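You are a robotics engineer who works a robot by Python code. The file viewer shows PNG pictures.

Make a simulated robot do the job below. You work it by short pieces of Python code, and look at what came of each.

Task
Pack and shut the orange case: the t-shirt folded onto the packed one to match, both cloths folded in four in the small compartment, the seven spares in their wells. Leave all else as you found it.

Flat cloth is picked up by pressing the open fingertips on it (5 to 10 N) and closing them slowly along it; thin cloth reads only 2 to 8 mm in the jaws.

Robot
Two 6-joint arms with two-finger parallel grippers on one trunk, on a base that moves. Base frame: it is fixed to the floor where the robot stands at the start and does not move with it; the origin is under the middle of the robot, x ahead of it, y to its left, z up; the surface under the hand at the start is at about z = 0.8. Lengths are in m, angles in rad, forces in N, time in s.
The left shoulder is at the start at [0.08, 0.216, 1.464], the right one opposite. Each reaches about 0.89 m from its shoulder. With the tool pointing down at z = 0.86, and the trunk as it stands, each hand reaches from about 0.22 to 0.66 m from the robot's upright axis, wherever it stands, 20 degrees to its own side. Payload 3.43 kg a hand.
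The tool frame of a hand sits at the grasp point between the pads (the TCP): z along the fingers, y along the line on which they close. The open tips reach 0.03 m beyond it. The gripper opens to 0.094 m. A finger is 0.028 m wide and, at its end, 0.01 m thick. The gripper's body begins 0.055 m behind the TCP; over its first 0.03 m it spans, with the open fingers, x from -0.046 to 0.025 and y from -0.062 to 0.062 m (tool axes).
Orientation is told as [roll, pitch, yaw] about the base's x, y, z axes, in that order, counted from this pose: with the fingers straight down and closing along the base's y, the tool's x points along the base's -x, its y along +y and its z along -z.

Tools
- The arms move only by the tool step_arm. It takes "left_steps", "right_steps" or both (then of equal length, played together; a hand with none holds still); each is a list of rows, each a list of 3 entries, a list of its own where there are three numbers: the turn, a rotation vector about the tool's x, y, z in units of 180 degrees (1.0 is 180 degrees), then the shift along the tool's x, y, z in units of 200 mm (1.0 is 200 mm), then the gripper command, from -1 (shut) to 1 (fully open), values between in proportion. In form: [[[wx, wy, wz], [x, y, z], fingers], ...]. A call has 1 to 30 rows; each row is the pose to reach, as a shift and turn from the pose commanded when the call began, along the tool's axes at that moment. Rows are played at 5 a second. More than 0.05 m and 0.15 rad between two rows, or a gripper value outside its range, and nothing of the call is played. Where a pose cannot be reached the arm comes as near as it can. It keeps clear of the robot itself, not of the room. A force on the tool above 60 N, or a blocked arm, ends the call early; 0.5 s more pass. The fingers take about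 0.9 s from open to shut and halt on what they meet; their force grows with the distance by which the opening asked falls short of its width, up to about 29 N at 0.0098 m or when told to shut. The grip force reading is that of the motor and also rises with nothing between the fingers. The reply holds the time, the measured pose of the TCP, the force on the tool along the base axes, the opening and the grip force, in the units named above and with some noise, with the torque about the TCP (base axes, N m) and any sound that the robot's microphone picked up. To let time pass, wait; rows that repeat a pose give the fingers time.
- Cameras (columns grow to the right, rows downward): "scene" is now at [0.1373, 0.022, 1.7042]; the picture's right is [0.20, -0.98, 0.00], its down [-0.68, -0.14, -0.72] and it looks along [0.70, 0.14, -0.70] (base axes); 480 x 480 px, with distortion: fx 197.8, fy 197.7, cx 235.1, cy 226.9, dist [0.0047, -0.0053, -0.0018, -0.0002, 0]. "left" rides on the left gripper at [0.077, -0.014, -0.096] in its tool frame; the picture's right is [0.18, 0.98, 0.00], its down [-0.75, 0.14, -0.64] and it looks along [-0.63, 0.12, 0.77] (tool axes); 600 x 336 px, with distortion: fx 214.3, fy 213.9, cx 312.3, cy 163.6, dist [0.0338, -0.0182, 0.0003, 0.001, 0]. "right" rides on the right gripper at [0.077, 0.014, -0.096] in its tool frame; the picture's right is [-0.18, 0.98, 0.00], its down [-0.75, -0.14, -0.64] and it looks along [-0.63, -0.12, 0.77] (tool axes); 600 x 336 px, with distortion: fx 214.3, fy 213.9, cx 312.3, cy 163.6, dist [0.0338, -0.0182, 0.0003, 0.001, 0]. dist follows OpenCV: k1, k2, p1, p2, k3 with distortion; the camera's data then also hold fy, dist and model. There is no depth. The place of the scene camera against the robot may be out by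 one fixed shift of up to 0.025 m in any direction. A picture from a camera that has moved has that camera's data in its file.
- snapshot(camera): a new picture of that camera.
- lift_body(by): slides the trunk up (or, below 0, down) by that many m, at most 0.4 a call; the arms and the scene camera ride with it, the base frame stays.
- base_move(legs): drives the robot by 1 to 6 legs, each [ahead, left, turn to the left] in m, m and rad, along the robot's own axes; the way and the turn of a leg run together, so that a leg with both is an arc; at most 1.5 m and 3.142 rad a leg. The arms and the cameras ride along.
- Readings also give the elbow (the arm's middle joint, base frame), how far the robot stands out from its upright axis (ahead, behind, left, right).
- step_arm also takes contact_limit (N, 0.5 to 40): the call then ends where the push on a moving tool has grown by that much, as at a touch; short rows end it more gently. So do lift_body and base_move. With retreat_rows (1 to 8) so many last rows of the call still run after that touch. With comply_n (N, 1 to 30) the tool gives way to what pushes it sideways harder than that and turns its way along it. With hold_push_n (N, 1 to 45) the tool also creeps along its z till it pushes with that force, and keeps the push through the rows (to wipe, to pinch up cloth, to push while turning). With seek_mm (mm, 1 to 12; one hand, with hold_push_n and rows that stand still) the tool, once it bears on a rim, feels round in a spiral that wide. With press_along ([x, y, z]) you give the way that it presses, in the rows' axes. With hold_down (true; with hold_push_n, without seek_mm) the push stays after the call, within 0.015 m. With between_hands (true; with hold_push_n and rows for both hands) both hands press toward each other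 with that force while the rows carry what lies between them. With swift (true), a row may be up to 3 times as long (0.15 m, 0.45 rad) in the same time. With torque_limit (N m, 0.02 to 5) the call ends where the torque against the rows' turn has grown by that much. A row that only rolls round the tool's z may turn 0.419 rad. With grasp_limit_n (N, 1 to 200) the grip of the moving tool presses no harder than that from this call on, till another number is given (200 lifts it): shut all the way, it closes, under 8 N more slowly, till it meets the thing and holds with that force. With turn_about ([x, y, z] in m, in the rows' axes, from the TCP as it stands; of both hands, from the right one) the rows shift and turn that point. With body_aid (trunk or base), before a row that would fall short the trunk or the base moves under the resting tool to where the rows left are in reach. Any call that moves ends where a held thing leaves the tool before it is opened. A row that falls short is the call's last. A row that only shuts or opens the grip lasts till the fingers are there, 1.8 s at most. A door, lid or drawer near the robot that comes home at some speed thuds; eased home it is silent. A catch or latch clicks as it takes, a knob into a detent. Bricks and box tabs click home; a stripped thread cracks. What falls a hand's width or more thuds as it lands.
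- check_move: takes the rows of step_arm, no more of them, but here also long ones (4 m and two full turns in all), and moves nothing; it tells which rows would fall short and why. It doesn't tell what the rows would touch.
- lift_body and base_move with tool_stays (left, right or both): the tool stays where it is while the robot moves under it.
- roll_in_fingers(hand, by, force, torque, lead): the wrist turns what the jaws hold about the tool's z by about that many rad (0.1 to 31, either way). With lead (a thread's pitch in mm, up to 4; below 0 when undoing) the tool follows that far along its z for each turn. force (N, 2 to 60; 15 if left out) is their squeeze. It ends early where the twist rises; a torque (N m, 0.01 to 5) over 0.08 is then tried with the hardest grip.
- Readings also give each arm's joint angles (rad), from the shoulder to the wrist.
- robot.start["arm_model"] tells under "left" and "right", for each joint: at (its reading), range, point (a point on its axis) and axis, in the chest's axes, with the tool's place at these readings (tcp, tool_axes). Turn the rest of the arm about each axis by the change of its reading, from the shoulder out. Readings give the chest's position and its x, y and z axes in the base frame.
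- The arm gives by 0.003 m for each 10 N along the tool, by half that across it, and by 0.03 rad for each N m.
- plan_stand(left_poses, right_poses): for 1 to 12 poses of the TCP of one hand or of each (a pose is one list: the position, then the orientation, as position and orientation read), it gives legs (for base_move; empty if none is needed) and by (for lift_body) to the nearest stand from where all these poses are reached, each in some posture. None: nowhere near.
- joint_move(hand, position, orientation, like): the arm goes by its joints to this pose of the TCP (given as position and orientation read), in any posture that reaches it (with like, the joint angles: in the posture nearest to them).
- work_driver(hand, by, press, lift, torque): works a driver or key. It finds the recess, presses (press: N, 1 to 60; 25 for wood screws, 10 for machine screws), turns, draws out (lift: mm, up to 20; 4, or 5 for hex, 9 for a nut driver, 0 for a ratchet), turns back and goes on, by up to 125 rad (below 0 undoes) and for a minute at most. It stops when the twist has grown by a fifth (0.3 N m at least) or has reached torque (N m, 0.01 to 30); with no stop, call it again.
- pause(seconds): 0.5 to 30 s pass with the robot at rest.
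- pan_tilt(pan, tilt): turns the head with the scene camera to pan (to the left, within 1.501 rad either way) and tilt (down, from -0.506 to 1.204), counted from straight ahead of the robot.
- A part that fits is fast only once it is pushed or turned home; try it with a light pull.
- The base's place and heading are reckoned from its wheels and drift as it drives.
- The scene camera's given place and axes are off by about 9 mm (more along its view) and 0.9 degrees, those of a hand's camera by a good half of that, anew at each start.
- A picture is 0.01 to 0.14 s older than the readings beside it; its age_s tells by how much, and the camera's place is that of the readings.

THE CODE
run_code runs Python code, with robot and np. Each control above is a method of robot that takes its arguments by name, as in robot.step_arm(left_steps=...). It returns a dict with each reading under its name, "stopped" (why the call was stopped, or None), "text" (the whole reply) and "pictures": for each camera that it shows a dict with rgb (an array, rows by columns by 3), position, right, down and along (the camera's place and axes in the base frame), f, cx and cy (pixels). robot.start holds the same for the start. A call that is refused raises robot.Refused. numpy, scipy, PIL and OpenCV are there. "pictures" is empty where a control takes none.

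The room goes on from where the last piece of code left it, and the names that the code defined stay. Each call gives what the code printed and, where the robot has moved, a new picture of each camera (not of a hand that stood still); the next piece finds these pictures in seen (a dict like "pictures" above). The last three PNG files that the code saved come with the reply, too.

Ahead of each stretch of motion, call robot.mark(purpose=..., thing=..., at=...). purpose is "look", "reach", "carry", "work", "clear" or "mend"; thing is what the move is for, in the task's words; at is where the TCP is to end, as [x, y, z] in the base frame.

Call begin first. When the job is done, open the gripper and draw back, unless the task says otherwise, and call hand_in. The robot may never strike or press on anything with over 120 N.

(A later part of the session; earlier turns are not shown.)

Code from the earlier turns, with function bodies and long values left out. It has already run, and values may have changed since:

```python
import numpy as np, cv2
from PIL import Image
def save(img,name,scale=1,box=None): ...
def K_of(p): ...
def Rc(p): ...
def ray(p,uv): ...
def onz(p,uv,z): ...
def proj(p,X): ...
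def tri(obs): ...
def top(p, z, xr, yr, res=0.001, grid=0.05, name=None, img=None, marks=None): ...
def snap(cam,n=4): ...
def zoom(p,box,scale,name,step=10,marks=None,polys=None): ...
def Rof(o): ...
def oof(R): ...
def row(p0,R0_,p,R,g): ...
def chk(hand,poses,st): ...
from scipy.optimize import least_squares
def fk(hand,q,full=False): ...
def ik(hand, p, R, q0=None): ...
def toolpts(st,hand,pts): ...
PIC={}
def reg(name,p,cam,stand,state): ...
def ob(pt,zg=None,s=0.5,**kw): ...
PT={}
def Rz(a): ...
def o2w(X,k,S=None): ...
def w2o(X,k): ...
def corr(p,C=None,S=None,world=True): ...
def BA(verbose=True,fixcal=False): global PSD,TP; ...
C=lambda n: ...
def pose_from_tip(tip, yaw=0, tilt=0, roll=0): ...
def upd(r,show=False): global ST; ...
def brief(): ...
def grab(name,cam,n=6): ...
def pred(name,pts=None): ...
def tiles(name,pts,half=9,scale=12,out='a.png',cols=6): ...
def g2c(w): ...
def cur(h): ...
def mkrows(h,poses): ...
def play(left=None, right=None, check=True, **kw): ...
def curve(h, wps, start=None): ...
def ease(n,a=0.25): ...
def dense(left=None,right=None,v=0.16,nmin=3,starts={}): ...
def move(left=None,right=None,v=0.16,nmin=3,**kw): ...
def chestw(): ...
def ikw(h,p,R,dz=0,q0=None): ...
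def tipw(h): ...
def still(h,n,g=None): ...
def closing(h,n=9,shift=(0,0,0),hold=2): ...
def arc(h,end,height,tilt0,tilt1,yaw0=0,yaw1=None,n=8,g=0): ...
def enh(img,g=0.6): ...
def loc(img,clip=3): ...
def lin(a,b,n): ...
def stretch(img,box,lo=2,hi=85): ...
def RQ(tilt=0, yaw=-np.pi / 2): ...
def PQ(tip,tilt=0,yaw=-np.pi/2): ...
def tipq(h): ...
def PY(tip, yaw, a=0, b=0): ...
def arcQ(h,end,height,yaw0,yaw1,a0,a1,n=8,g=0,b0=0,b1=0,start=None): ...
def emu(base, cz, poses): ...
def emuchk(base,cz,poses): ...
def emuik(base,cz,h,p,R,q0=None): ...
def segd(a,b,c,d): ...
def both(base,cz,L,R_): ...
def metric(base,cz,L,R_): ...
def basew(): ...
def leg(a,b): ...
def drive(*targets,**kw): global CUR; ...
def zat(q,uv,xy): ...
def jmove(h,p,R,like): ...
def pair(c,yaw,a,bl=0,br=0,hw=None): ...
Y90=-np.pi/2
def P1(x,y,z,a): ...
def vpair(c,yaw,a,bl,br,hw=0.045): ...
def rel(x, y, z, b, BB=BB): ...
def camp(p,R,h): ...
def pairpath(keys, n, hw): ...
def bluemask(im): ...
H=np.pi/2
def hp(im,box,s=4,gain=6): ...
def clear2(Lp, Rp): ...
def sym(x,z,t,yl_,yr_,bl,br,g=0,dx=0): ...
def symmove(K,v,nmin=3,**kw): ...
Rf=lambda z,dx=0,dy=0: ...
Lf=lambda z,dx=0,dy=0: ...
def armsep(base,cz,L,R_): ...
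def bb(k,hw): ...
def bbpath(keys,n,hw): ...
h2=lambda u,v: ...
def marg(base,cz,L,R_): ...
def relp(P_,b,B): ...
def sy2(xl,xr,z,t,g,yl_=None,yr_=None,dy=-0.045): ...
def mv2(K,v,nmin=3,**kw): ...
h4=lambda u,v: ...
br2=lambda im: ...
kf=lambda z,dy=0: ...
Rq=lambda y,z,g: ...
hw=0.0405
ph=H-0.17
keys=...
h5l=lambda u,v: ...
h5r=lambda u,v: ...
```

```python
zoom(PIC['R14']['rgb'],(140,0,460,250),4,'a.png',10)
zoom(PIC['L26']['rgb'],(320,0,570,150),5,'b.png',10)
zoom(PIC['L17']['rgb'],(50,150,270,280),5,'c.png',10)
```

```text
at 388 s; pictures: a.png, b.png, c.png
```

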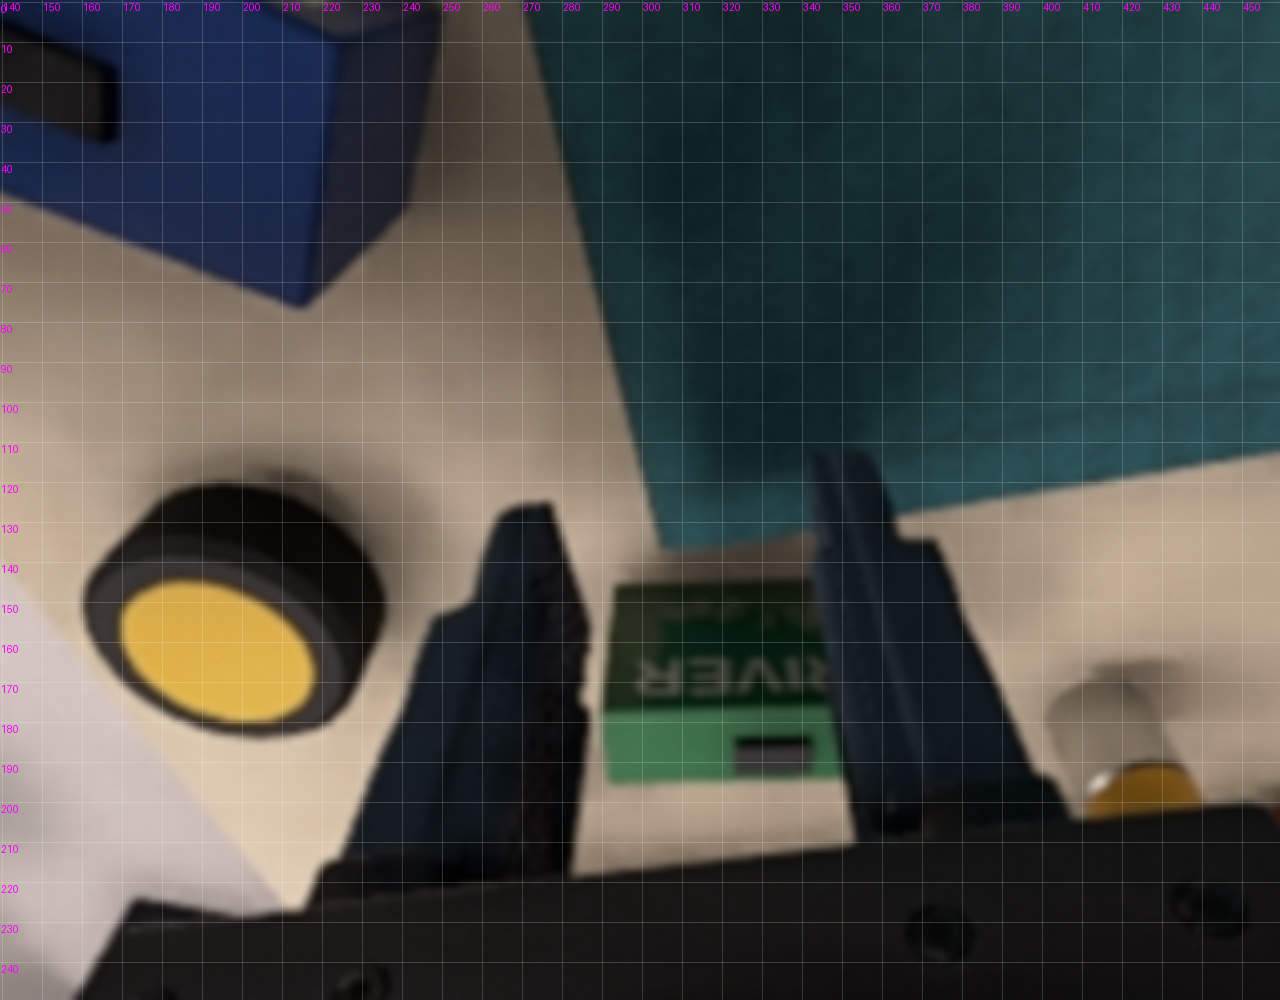

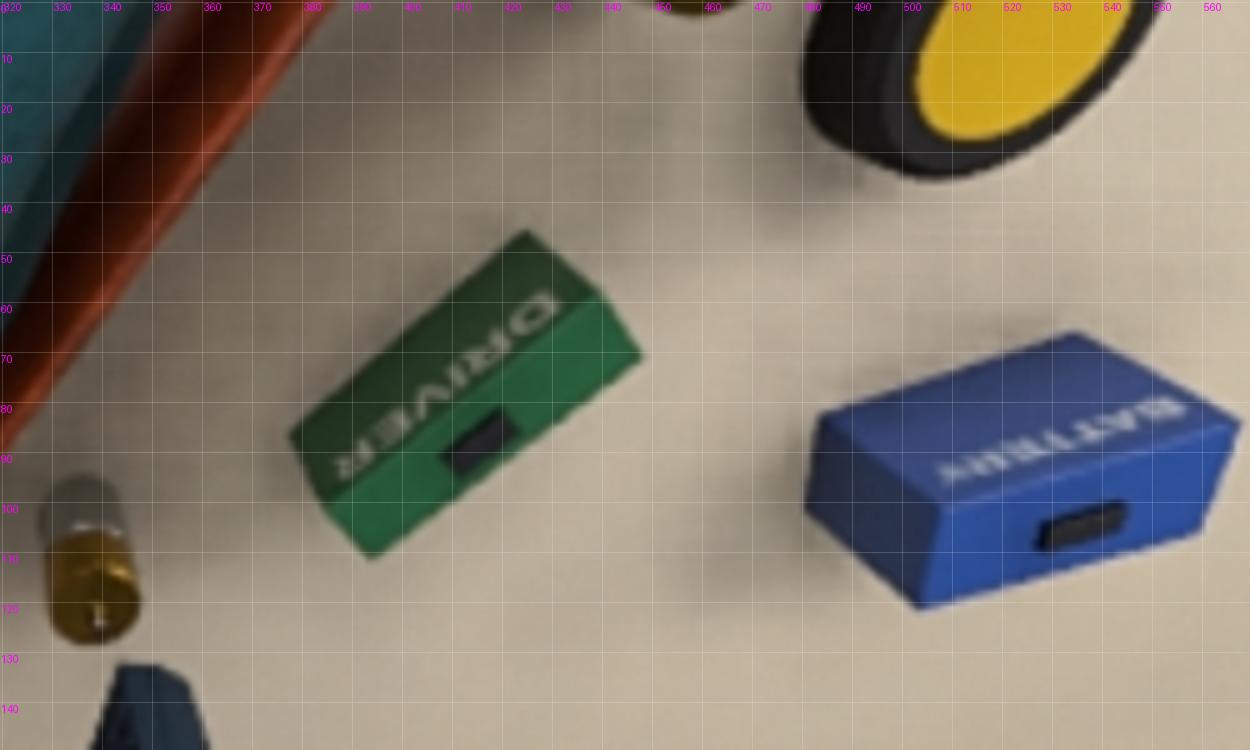

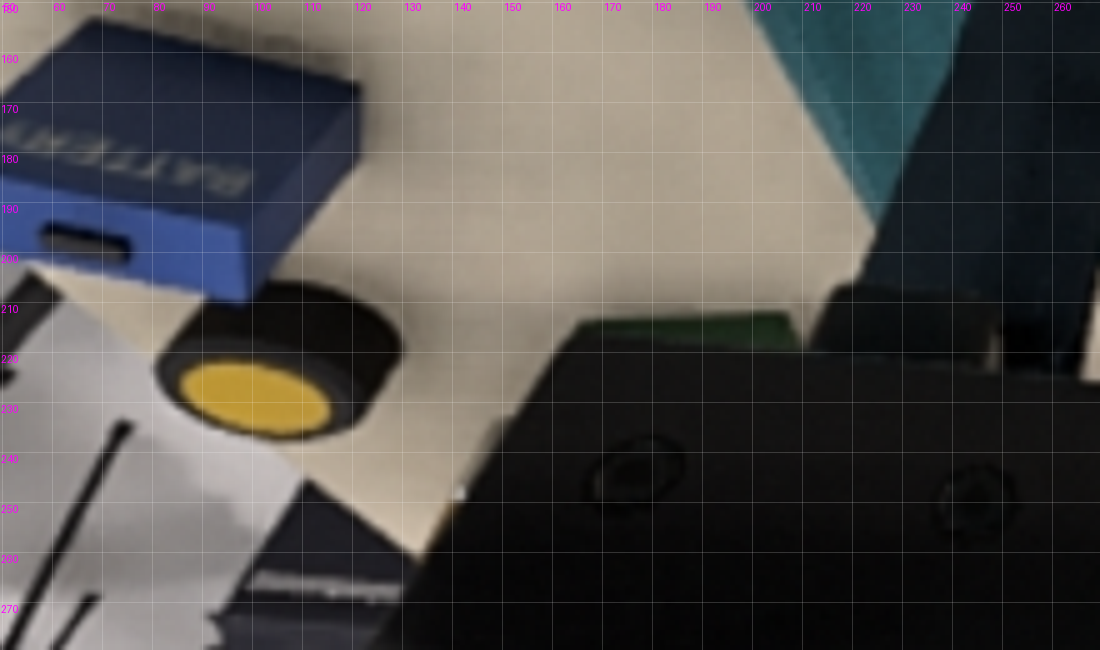

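```python
def boxpt(b,s):
    x,y,z0,yaw,L,W,Hh=b;return np.array([x,y,z0])+Rz(yaw)@np.array([s[0]*L/2,s[1]*W/2,s[2]*Hh])
def fitbox(b0,obs,free=(0,1,3,4,5,6)):
    b0=np.array(b0,float);free=list(free)
    def f(v):
        b=b0.copy();b[free]=v
        return np.concatenate([proj(q,boxpt(b,s))[0]-uv for q,s,uv in obs])
    s=least_squares(f,b0[free],x_scale=0.01);b=b0.copy();b[free]=s.x
    print(np.round(b,4),'res',np.round(s.fun,1));return b
q=C('L26')
DRV=fitbox((0.45,0.54,0.8,-0.14,0.068,0.02,0.045),[(q,(-1,-1,0),(424.7,45.1)),(q,(1,-1,0),(377.1,86.5)),(q,(-1,-1,1),(439.7,57.5)),(q,(-1,1,1),(448.5,70.9)),(q,(1,1,1),(393.9,111.7)),(q,(1,-1,1),(384.1,100.9)),(C('R14'),(-1,1,0),(293,145.3)),(C('R14'),(-1,1,1),(289.5,177)),(C('R14'),(-1,-1,1),(291.3,195.5))],free=(0,1,2,3,4,5,6))
BAT=fitbox((0.385,0.675,0.8,-0.6,0.058,0.03,0.05),[(q,(-1,-1,0),(534.9,65.5)),(q,(1,-1,0),(483.3,82.3)),(q,(1,1,0),(480.1,101.9)),(q,(-1,-1,1),(568.1,84.1)),(q,(-1,1,1),(559.9,105.9)),(q,(1,1,1),(503.1,121.7)),(q,(1,-1,1),(508.1,100.9)),(C('R14'),(1,-1,1),(215.5,76.5)),(C('R14'),(1,1,1),(224.5,10.5)),(C('R14'),(1,-1,0),(241.5,51)),(C('L17'),(1,1,0),(122,166.5)),(C('L17'),(1,1,1),(97.5,195)),(C('L17'),(-1,1,0),(69,152.5))],free=(0,1,2,3,4,5,6))
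def single(base,cz,h,P_):
    q_,e,pl=emuik(base,cz,h,*P_[:2]);return np.array([-e,q_[3],-abs(q_[5]),q_[0],-abs(q_[6]),-q_[3]])
LP=[PY((0.383,0.678,z),-0.6) for z in(0.83,0.9)]+[PY((0.448,0.543,z),-0.14) for z in(0.825,0.9)]+[PY((0.365,0.503,z),Y90) for z in(0.83,0.9)]+[PY((0.533,0.502,z),Y90) for z in(0.83,0.9)]+[PY((0.334,0.576,z),-0.5) for z in(0.81,0.9)]+[PY((x,y,z),yw_) for x,y,yw_ in[(0.511,0.0765,Y90),(0.511,-0.0215,Y90),(0.452,0.028,Y90),(0.388,0.076,0)] for z in(0.83,0.92)]
RP=[PY((x,y,z),yw_) for x,y,yw_,zs in[(0.645,-0.125,H,(0.82,0.9)),(0.52,-0.19,0.8,(0.81,0.9)),(0.453,-0.03,H,(0.83,0.92)),(0.3885,-0.028,0.8,(0.825,0.9))] for z in zs]
for base in[(0.10,0.1,0),(0.08,0.05,0),(0.1,0.05,0.2),(0.12,0.05,0.3),(0.12,0.1,0.15),(0.1,0.13,0)]:
  for cz in(1.45,1.48):
    print(base,cz,np.round(np.min([single(base,cz,'left',P_) for P_ in LP],0),2),np.round(np.min([single(base,cz,'right',P_) for P_ in RP],0),2))
```

```text
[ 0.4445  0.5449  0.8006 -0.1438  0.0713  0.0215  0.0439] res [ 1.4 -1.3 -0.1 -0.3  1.8 -1.5  1.9 -1.1  0.3  0.2  0.3  0.7  1.8  0.2  2.  -0.3  2.6 -0.5]
[ 0.377   0.6753  0.7979 -0.6076  0.0576  0.0308  0.0549] res [-0.3 -0.5  1.2 -1.8  1.1 -2.1  1.1 -0.7 -0.2  0.3  2.1 -1.1  2.7 -1.   1.2 -1.5  3.2 -1.4  1.  -0.3 -0.   1.4 -0.9  2.5  0.5  1.4]
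(0.1, 0.1, 0) 1.45 [-0.    1.16 -1.91 -0.86 -2.36 -2.08] [-0.    1.16 -1.9  -0.4  -1.59 -2.16]
(0.1, 0.1, 0) 1.48 [-0.    1.03 -1.81 -0.86 -2.36 -1.99] [-0.    1.02 -1.81 -0.4  -1.59 -2.07]
(0.08, 0.05, 0) 1.45 [-0.    1.18 -1.91 -0.69 -2.43 -2.05] [-0.    1.04 -1.91 -0.54 -1.49 -2.07]
(0.08, 0.05, 0) 1.48 [-0.    1.05 -1.81 -0.69 -2.43 -1.97] [-0.    0.89 -1.81 -0.54 -1.49 -1.98]
(0.1, 0.05, 0.2) 1.45 [-0.    1.13 -1.91 -0.87 -2.35 -1.98] [-0.    1.34 -1.89 -0.41 -1.52 -2.2 ]
(0.1, 0.05, 0.2) 1.48 [-0.    0.99 -1.81 -0.87 -2.35 -1.9 ] [-0.    1.22 -1.8  -0.41 -1.52 -2.11]
(0.12, 0.05, 0.3) 1.45 [-0.    1.11 -1.91 -0.97 -2.34 -1.97] [-0.    1.49 -1.87 -0.38 -1.55 -2.27]
(0.12, 0.05, 0.3) 1.48 [-0.    0.96 -1.81 -0.97 -2.34 -1.89] [-0.    1.37 -1.77 -0.38 -1.55 -2.18]
(0.12, 0.1, 0.15) 1.45 [-0.    1.08 -1.9  -0.99 -2.3  -2.07] [-0.    1.38 -1.88 -0.29 -1.63 -2.26]
(0.12, 0.1, 0.15) 1.48 [-0.    0.93 -1.81 -0.99 -2.3  -1.98] [-0.    1.26 -1.78 -0.29 -1.63 -2.17]
(0.1, 0.13, 0) 1.45 [-0.    1.05 -1.9  -0.91 -2.28 -2.12] [-0.    1.15 -1.9  -0.27 -1.66 -2.18]
(0.1, 0.13, 0) 1.48 [-0.    0.9  -1.81 -0.91 -2.28 -2.04] [-0.    1.01 -1.8  -0.27 -1.66 -2.09]
at 388 s; pictures: none, as the robot has not moved
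```

```python
b=basew();print(b)
for P_ in LP: print('L',np.round(P_[0],3),np.round(single(b,1.5,'left',P_),2))
for P_ in RP: print('R',np.round(P_[0],3),np.round(single(b,1.5,'right',P_),2))
print(robot.check_move(left_steps=mkrows('left',[PY((0.42,0.35,0.95),-1.0)+(0.05,),PY((0.383,0.678,0.9),-0.6)+(0.05,),PY((0.383,0.678,0.83),-0.6)+(0.05,)]))['text'])
print([ (j['range']) for j in robot.start['arm_model']['left']['joints']] if 'joints' in robot.start['arm_model']['left'] else robot.start['arm_model']['left'].keys())
```

```text
[0.1317 0.0149 0.0112]
L [0.383 0.678 0.86 ] [-0.    0.88 -1.3   1.19 -1.8  -0.88]
L [0.383 0.678 0.93 ] [-0.    1.21 -1.57  1.19 -1.8  -1.21]
L [0.448 0.543 0.855] [-0.    1.28 -1.42  0.91 -1.06 -1.28]
L [0.448 0.543 0.93 ] [-0.    1.56 -1.66  0.91 -1.06 -1.56]
L [0.365 0.503 0.86 ] [-0.    1.56 -1.46  1.04 -2.62 -1.56]
L [0.365 0.503 0.93 ] [-0.    1.8  -1.69  1.04 -2.62 -1.8 ]
L [0.533 0.502 0.86 ] [-0.    1.18 -1.4   0.68 -2.27 -1.18]
L [0.533 0.502 0.93 ] [-0.    1.45 -1.64  0.68 -2.27 -1.45]
L [0.334 0.576 0.84 ] [-0.    1.31 -1.38  1.21 -1.72 -1.31]
L [0.334 0.576 0.93 ] [-0.    1.65 -1.68  1.21 -1.72 -1.65]
L [0.511 0.076 0.86 ] [-0.    1.49 -1.46 -0.48 -1.1  -1.49]
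L [0.511 0.076 0.95 ] [-0.    1.79 -1.75 -0.48 -1.1  -1.79]
L [ 0.511 -0.022  0.86 ] [-0.    1.3  -1.43 -0.71 -0.87 -1.3 ]
L [ 0.511 -0.022  0.95 ] [-0.    1.62 -1.72 -0.71 -0.87 -1.62]
L [0.452 0.028 0.86 ] [-0.    1.55 -1.46 -0.71 -0.87 -1.55]
L [0.452 0.028 0.95 ] [-0.    1.86 -1.75 -0.71 -0.87 -1.86]
L [0.388 0.076 0.86 ] [-0.    1.74 -1.44 -0.73 -0.72 -1.74]
L [0.388 0.076 0.95 ] [-0.    2.05 -1.72 -0.73 -0.72 -2.05]
R [ 0.645 -0.125  0.85 ] [-0.    1.06 -1.35 -0.16 -1.4  -1.06]
R [ 0.645 -0.125  0.93 ] [-0.    1.39 -1.62 -0.16 -1.4  -1.39]
R [ 0.52 -0.19  0.84] [-0.    1.5  -1.4  -0.02 -0.77 -1.5 ]
R [ 0.52 -0.19  0.93] [-0.    1.82 -1.68 -0.02 -0.77 -1.82]
R [ 0.453 -0.03   0.86 ] [-0.    1.62 -1.46 -0.61 -0.95 -1.62]
R [ 0.453 -0.03   0.95 ] [-0.    1.92 -1.75 -0.61 -0.95 -1.92]
R [ 0.388 -0.028  0.855] [-0.    1.71 -1.43 -0.77 -0.02 -1.71]
R [ 0.388 -0.028  0.93 ] [-0.    1.97 -1.66 -0.77 -0.02 -1.97]
every row is in reach
dict_keys(['at', 'range', 'point', 'axis', 'slides', 'tcp', 'tool_axes'])
at 388 s; pictures: scene
```

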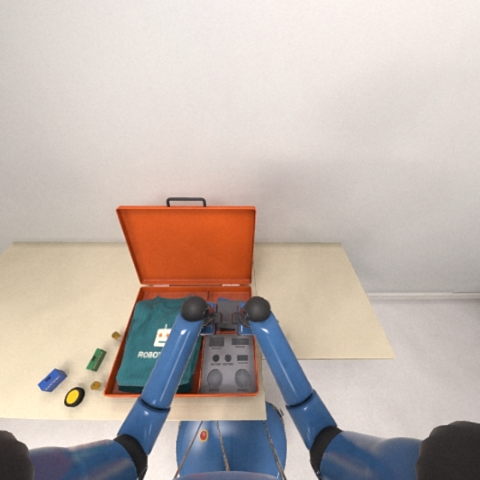

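```python
robot.mark(purpose='reach',thing='battery (left hand) and sensor (right hand)',at=[0.378,0.676,0.87])
Wl=[PY((0.48,0.32,0.955),-1.2)+(0.045,),PY((0.395,0.61,0.925),-0.7)+(0.052,),PY((0.378,0.676,0.89),-0.608)+(0.052,)]
Wr=[PY((0.59,-0.085,0.94),H,0.05,-0.08)+(0.038,),PY((0.645,-0.127,0.885),H)+(0.038,)]
r=move(left=Wl,right=Wr,v=0.22);brief()
grab('L70','left');grab('R70','right');grab('S70','scene')
zoom(PIC['L70']['rgb'],(230,30,410,180),6,'a.png',10)
zoom(PIC['R70']['rgb'],(230,30,410,180),6,'b.png',10)
```

```text
left [0.3649 0.6761 0.9211] [-0.002  0.003 -0.588] F [0.7, -1.4, 0.6] gap 0.0522 0.1 el [0.261, 0.377, 1.174]
right [ 0.6495 -0.1203  0.9157] [-0.004  0.     1.593] F [0.1, 3.0, 2.7] gap 0.0391 0.1 el [0.337, -0.183, 1.156]
t 391.7 base [0.1328, 0.0097, 0.033] chest [0.1341, 0.0069, 1.4998]
at 392 s; pictures: scene, right, left, a.png, b.png
```

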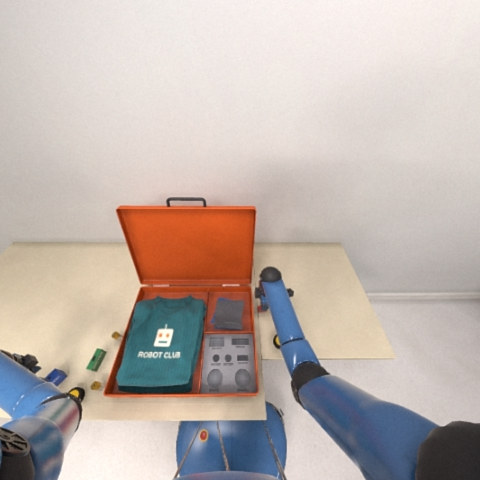

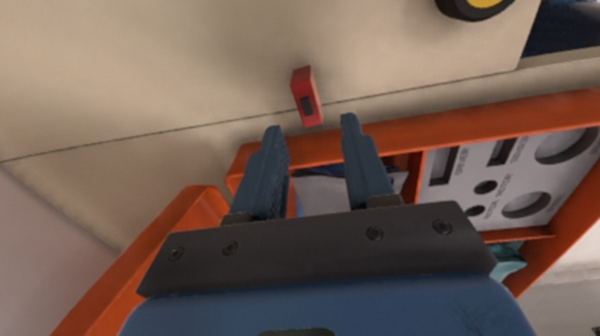

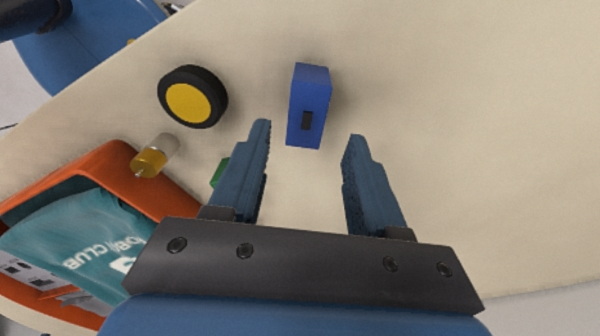

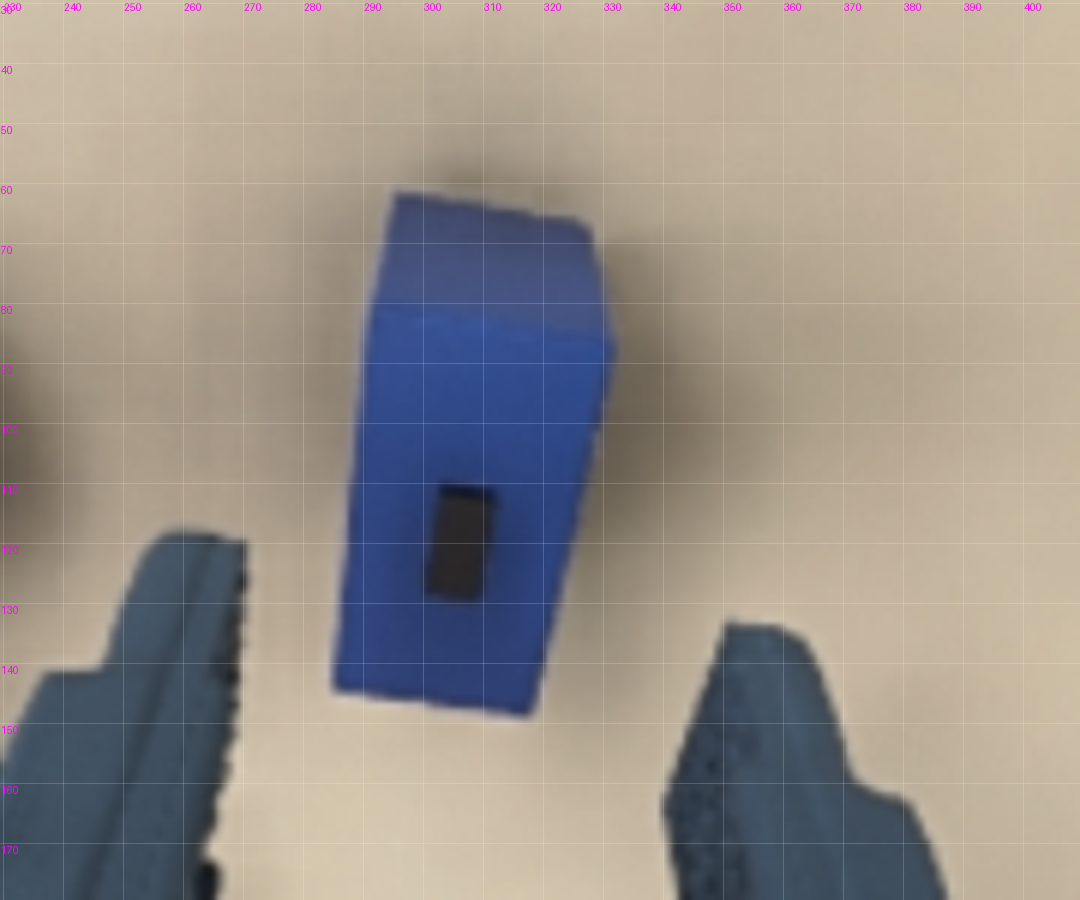

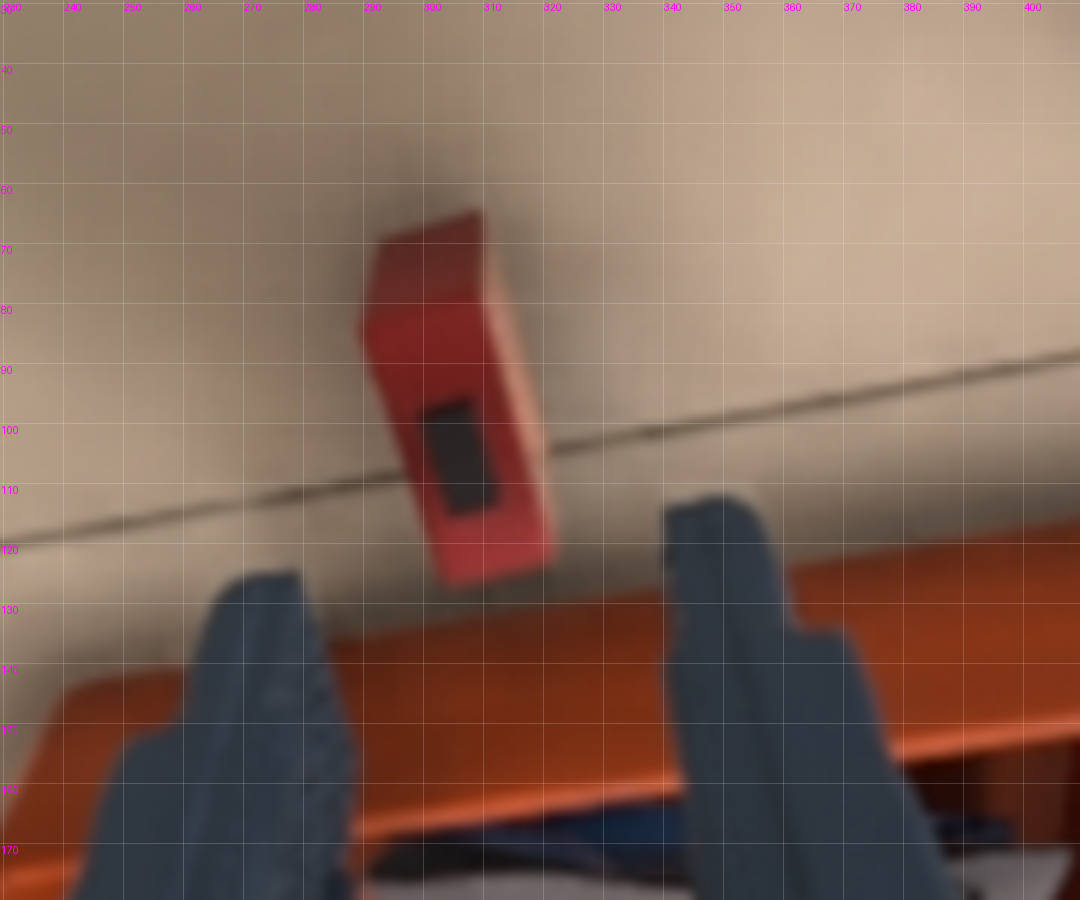

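```python
z6=lambda X,Y,b=(230,30),s=6:(b[0]+X/s-0.5,b[1]+Y/s-0.5)
q=C('L70')
BAT=fitbox((0.378,0.676,0.8,-0.6,0.058,0.03,0.053),[(q,(-1,-1,0),z6(395,191)),(q,(-1,1,0),z6(591,221)),(q,(-1,-1,1),z6(369,304)),(q,(-1,1,1),z6(617,341)),(q,(1,-1,1),z6(331,692)),(q,(1,1,1),z6(533,719))])
q=C('R70')
SEN=fitbox((0.645,-0.125,0.8,1.7,0.04,0.016,0.04),[(q,(-1,-1,0),z6(379,238)),(q,(-1,1,0),z6(483,208)),(q,(-1,-1,1),z6(355,325)),(q,(-1,1,1),z6(481,297)),(q,(1,-1,1),z6(445,590)),(q,(1,1,1),z6(558,564))])
# check with an older side view of the sensor
for n,f in(('R65','a.png'),('L49','b.png')):
    q=C(n);P_=np.array([boxpt(SEN,s) for s in[(-1,-1,0),(1,-1,0),(1,1,0),(-1,1,0),(-1,-1,0),(-1,-1,1),(1,-1,1),(1,1,1),(-1,1,1),(-1,-1,1)]]);uv=proj(q,P_);c=uv.mean(0).astype(int)
    zoom(PIC[n],(c[0]-35,c[1]-30,c[0]+35,c[1]+30),10,f,10,polys=[uv])
# depth of the wells from the left camera's earlier view
q=C('L35');print(zat(q,(345+358/5-.5,20+170/5-.5),PT['drv2 nr'][:2]),zat(q,(345+577/5-.5,20+222/5-.5),PT['sens2 nr'][:2]))
q=C('R35');print(zat(q,(370+195/5-.5,84/5-.5),PT['drv2 fl'][:2]),zat(q,(370+109/5-.5,416/5-.5),PT['bat2 fl'][:2]))
```

```text
[ 0.3778  0.6741  0.8    -0.5794  0.0591  0.0314  0.0536] res [-0.2 -0.3 -0.1  0.3  0.1 -0.2 -0.1  0.2  0.2  0.1  0.1 -0.1]
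[ 0.6506 -0.1281  0.8     1.66    0.0415  0.0174  0.0404] res [-0.2  0.1  0.1 -0.1  0.3  0.6  0.1 -0.6  0.1  0.1 -0.5  0. ]
[ 0.5008 -0.0588  0.8052] [ 0.4434 -0.0535  0.8039]
[0.5215 0.0146 0.8066] [0.5258 0.1071 0.8084]
at 392 s; pictures: a.png, b.png
```

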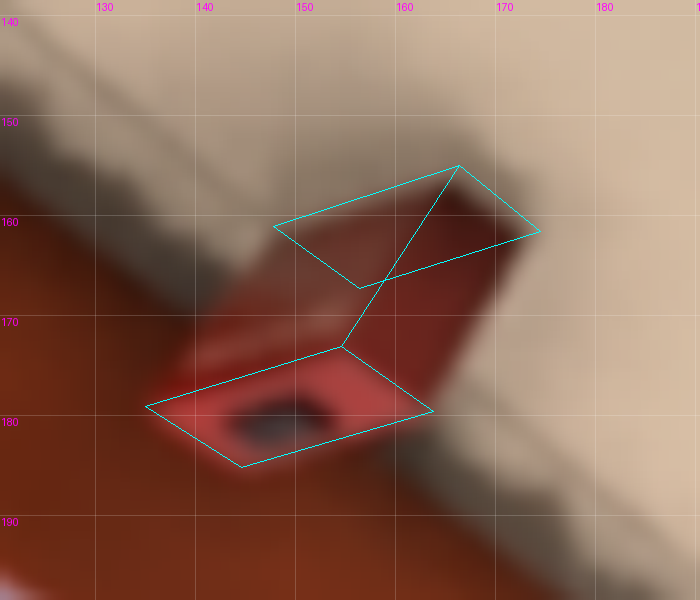

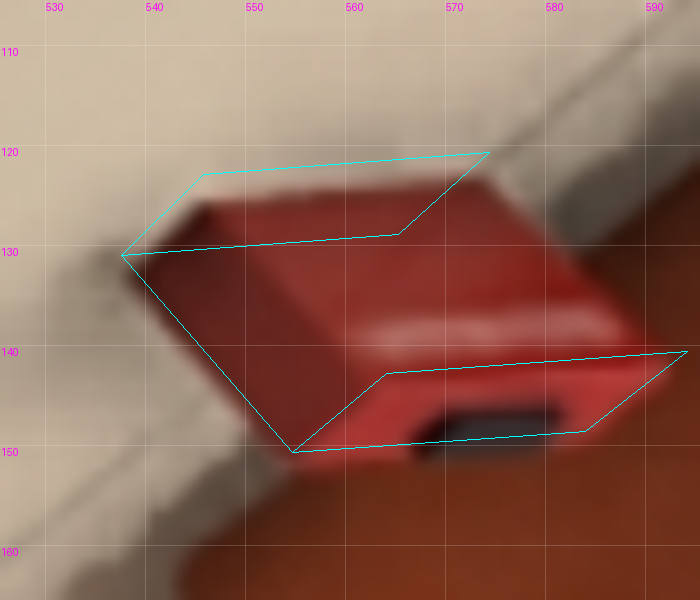

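```python
yb,ys=BAT[3],SEN[3]
r=move(left=[PY((BAT[0],BAT[1],0.868),yb)+(0.052,),PY((BAT[0],BAT[1],0.836),yb)+(0.048,)],right=[PY((SEN[0],SEN[1],0.858),ys)+(0.038,),PY((SEN[0],SEN[1],0.822),ys)+(0.034,)],v=0.08)
r=play(left=still('left',1,0),right=still('right',1,0),check=False);brief();print(tipq('left'),tipq('right'))
grab('L71','left');grab('R71','right')
GZ={'left':tipq('left')[2]-0.8,'right':tipq('right')[2]-0.8}
WELL={'bat':(PT['bat2 fl']+PT['bat2 fr']+PT['bat2 nl']+PT['bat2 nr'])/4,'drv':(PT['drv2 fl']+PT['drv2 fr']+PT['drv2 nl']+PT['drv2 nr'])/4,'sen':(PT['sens2 fl']+PT['sens2 fr']+PT['sens2 nl']+PT['sens2 nr'])/4,'mL':PT['mot2L'],'mR':PT['mot2R']}
print(WELL,[np.round(np.arctan2(*(PT[a+' fl']+PT[a+' nl']-PT[a+' fr']-PT[a+' nr'])[[1,0]]),3) for a in('bat2','drv2','sens2')])
Image.fromarray(np.vstack([PIC['L71']['rgb'][20:220,200:420],PIC['R71']['rgb'][20:220,200:420]])).resize((660,1200),Image.BICUBIC).save('c.png')
```

```text
left [0.365  0.6747 0.8674] [ 0.    -0.002 -0.557] F [1.1, -1.9, 2.2] gap 0.0315 28.9 el [0.265, 0.391, 1.181]
right [ 0.6545 -0.1224  0.8525] [0.009 0.    1.684] F [1.4, 3.2, 3.8] gap 0.0169 29.0 el [0.36, -0.179, 1.165]
t 394.2 base [0.1328, 0.0097, 0.033] chest [0.1338, 0.0064, 1.4998]
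[0.3784 0.6746 0.8369] [ 0.6501 -0.1286  0.822 ]
{'bat': array([0.5104, 0.0764, 0.8209]), 'drv': array([ 0.5106, -0.0217,  0.821 ]), 'sen': array([ 0.4526, -0.0301,  0.8208]), 'mL': array([0.4521, 0.0756, 0.8209]), 'mR': array([0.4524, 0.0277, 0.8206])} [np.float64(1.578), np.float64(1.575), np.float64(1.569)]
at 394 s; pictures: scene, right, left, c.png
```

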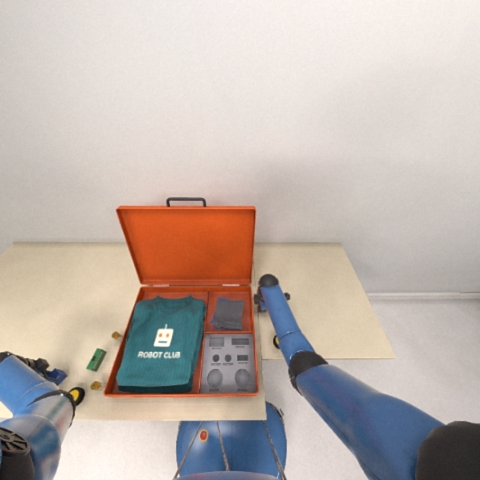

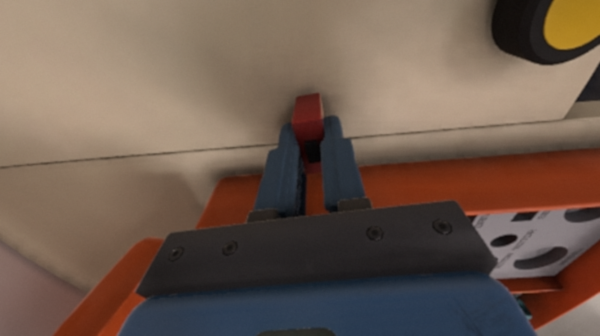

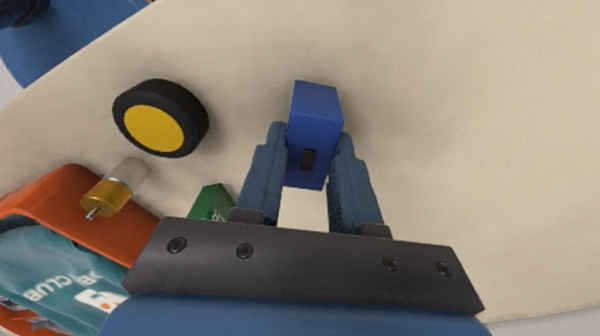

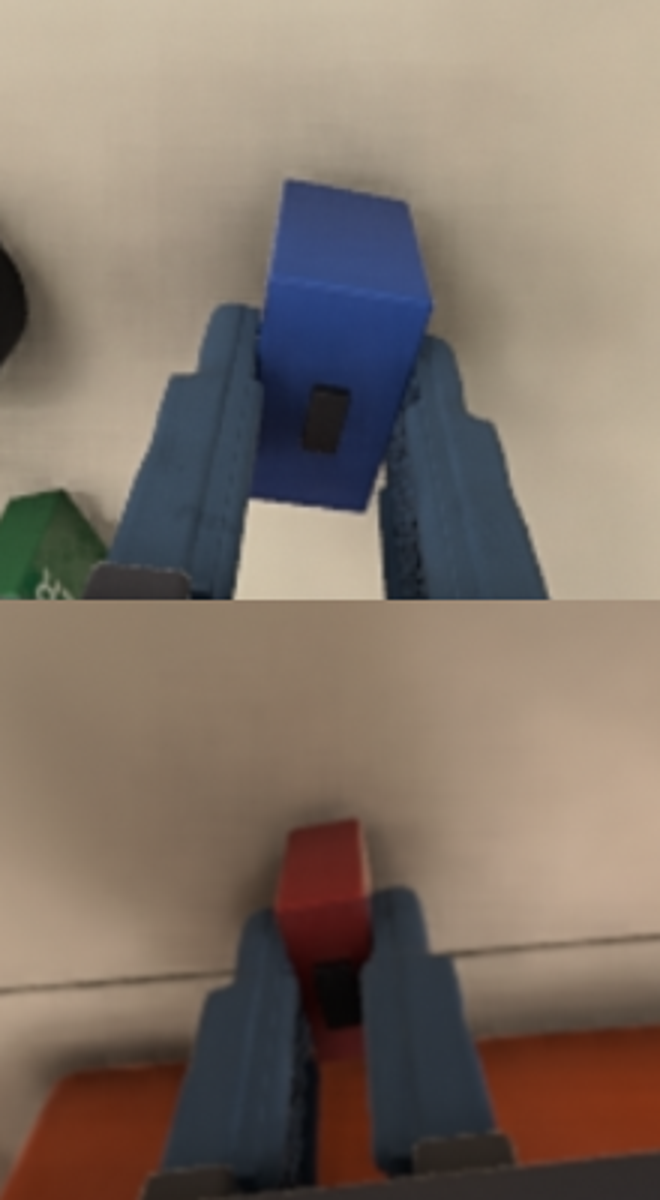

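```python
robot.mark(purpose='carry',thing='sensor to its well, battery following',at=[0.4526,-0.03,0.858])
w=WELL['sen'];zr=0.829+GZ['right']
Wr=[PY((SEN[0],SEN[1],0.87),ys)+(0,),PY((0.62,-0.115,0.907),ys)+(0,),PY((0.50,-0.05,0.905),H+0.02)+(0,),PY((w[0]+0.002,w[1],0.878),H)+(0,),PY((w[0],w[1],zr),H)+(0,)]
Wl=[PY((BAT[0],BAT[1],0.885),yb)+(0,),PY((0.39,0.64,0.925),yb-0.1)+(0,),PY((0.47,0.36,0.93),-1.25)+(0,)]
r=move(left=Wl,right=Wr,v=0.17);brief();print(tipq('right'))
grab('R72','right');grab('L72','left')
def outline(b): return np.array([boxpt(b,s) for s in[(-1,-1,0),(1,-1,0),(1,1,0),(-1,1,0),(-1,-1,0),(-1,-1,1),(1,-1,1),(1,1,1),(-1,1,1),(-1,-1,1),(-1,1,1),(-1,1,0)]])
def wellpoly(a): return np.array([PT[a+' '+k] for k in('nl','fl','fr','nr','nl')])
q=C('R72');t=tipq('right')
zoom(PIC['R72'],(270,55,350,145),12,'a.png',5,polys=[proj(q,wellpoly('sens2')),proj(q,outline((t[0],t[1],t[2]-GZ['right'],H,0.0415,0.0175,0.04)))])
zoom(PIC['R72'],(270,55,350,145),12,'b.png',5)
```

```text
left [0.4635 0.3619 0.9594] [ 0.     0.007 -1.227] F [0.5, -1.6, -1.2] gap 0.0315 29.7 el [0.182, 0.211, 1.137]
right [ 0.4547 -0.028   0.8803] [-0.005  0.     1.592] F [0.8, 4.1, 2.5] gap 0.0169 28.7 el [0.203, -0.22, 1.136]
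t 397.2 base [0.1328, 0.0097, 0.033] chest [0.1343, 0.0068, 1.4998]
[ 0.4528 -0.0299  0.8498]
at 397 s; pictures: scene, right, left, a.png, b.png
```

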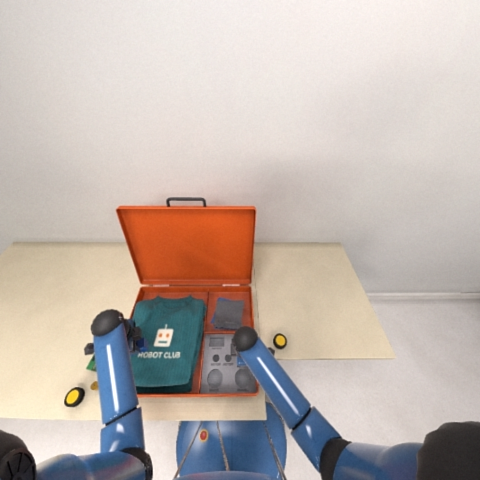

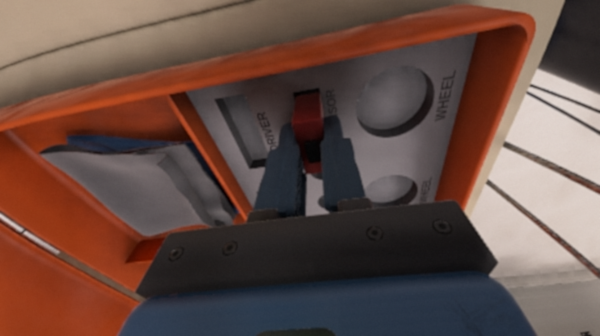

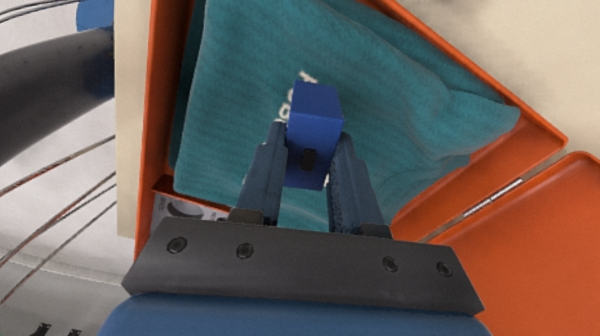

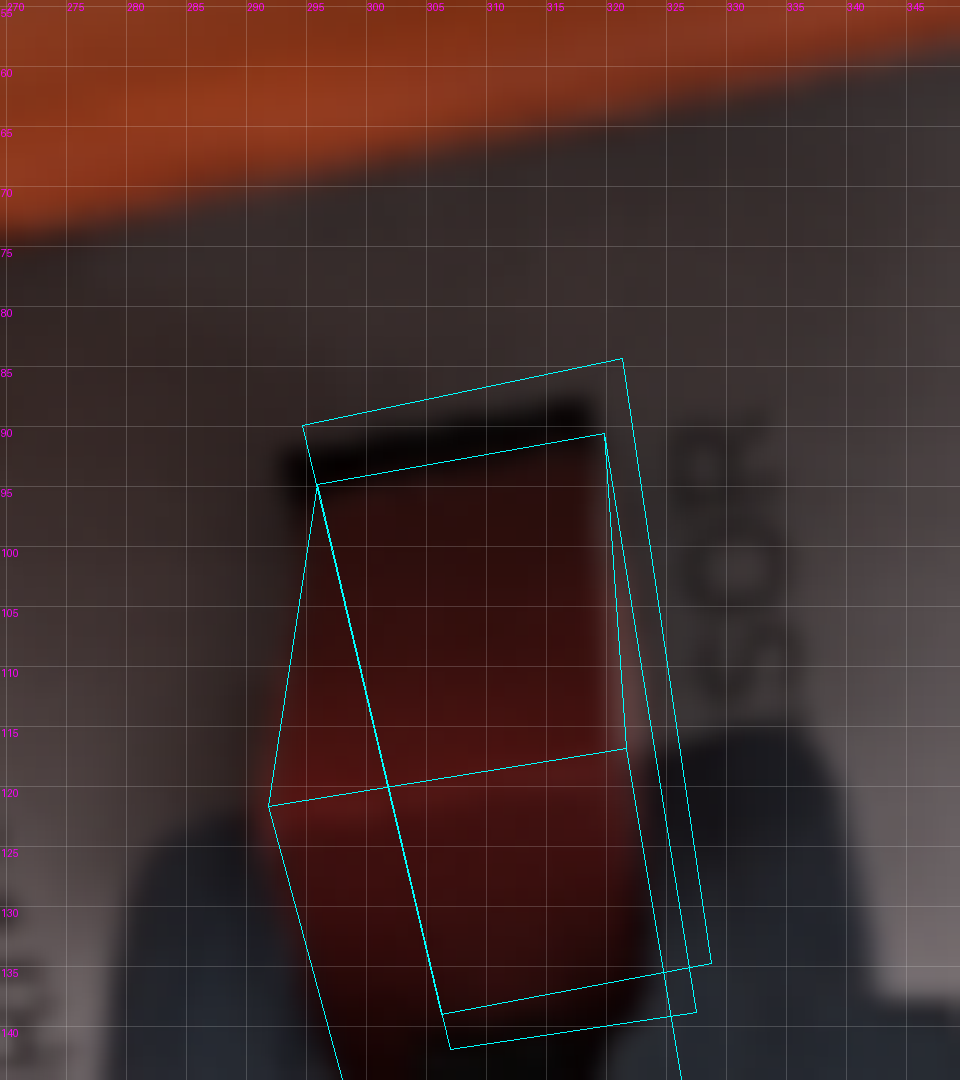

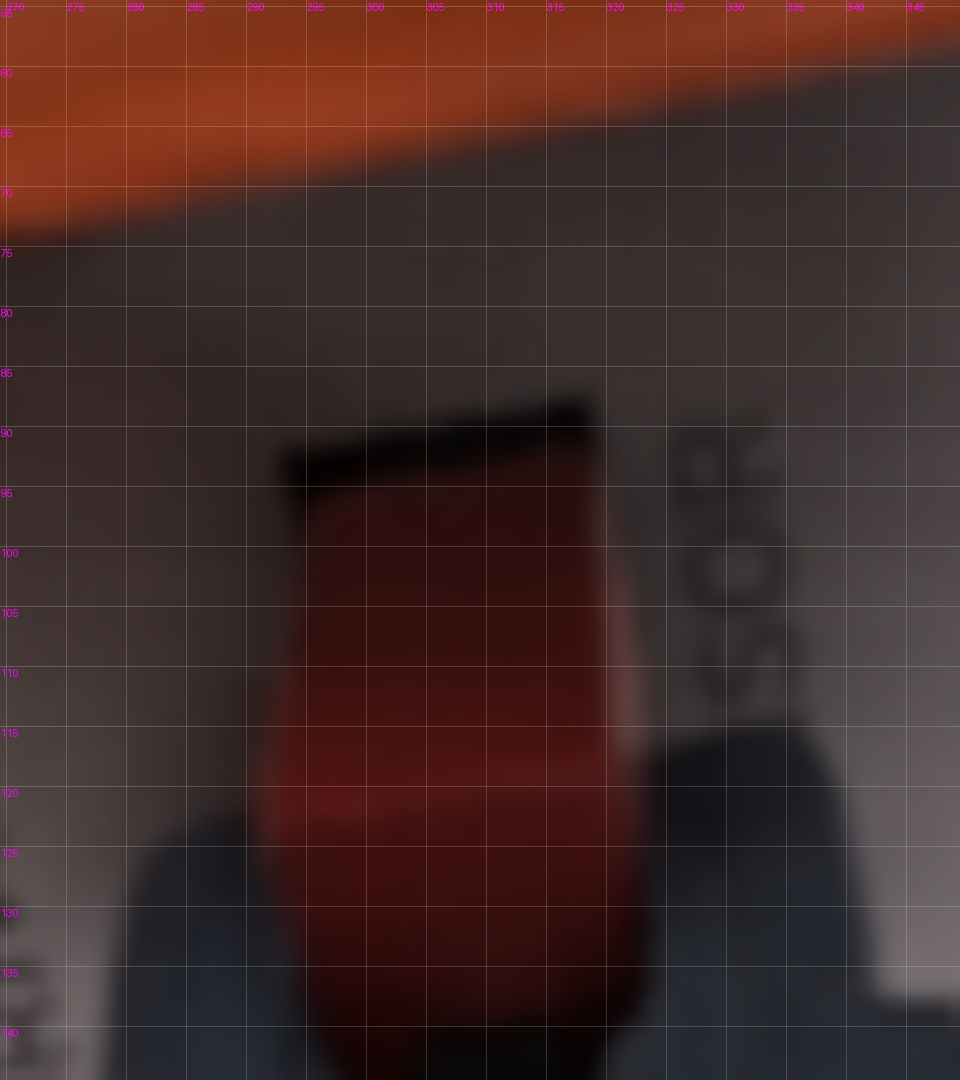

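```python
q=C('R72');t=tipq('right')
wn=(onz(q,(292.7,91.8),0.8208)+onz(q,(319,87.3),0.8208))/2;pn=(onz(q,(295,96),t[2]-GZ['right'])+onz(q,(319,91.5),t[2]-GZ['right']))/2
print(wn,pn)
tx=t[0]+wn[0]-pn[0];ty=t[1]+(wn[1]+0.0012)-pn[1];print(tx,ty)
r=move(right=[PY((tx,ty,t[2]-0.004),H)+(0,),PY((tx,ty,0.8045+GZ['right']),H)+(0,)],v=0.025,contact_limit=6);brief();print(tipq('right'),tipq('right')[2]-GZ['right'])
grab('R73','right');zoom(PIC['R73'],(250,45,370,165),8,'a.png',10)
```

```text
[ 0.4545 -0.0506  0.8208] [ 0.4536 -0.05    0.8278]
0.4537176755848409 -0.02925089757983451
STOPPED stopped in row 6 (right hand): the force on the tool changed by as much as was asked; the commanded pose now lies on the row's line, as far along as the tool got
left [0.4633 0.3621 0.9593] [ 0.     0.005 -1.227] F [0.6, -1.8, -2.3] gap 0.0315 28.6 el [0.182, 0.211, 1.137]
right [ 0.4559 -0.0269  0.8604] [0.004 0.    1.592] F [-0.3, -1.8, 0.6] gap 0.0169 28.8 el [0.208, -0.216, 1.136]
t 399.1 base [0.1328, 0.0097, 0.033] chest [0.1341, 0.0066, 1.4998]
[ 0.4538 -0.0288  0.8299] 0.8078990087580127
at 399 s; pictures: scene, right, a.png
```

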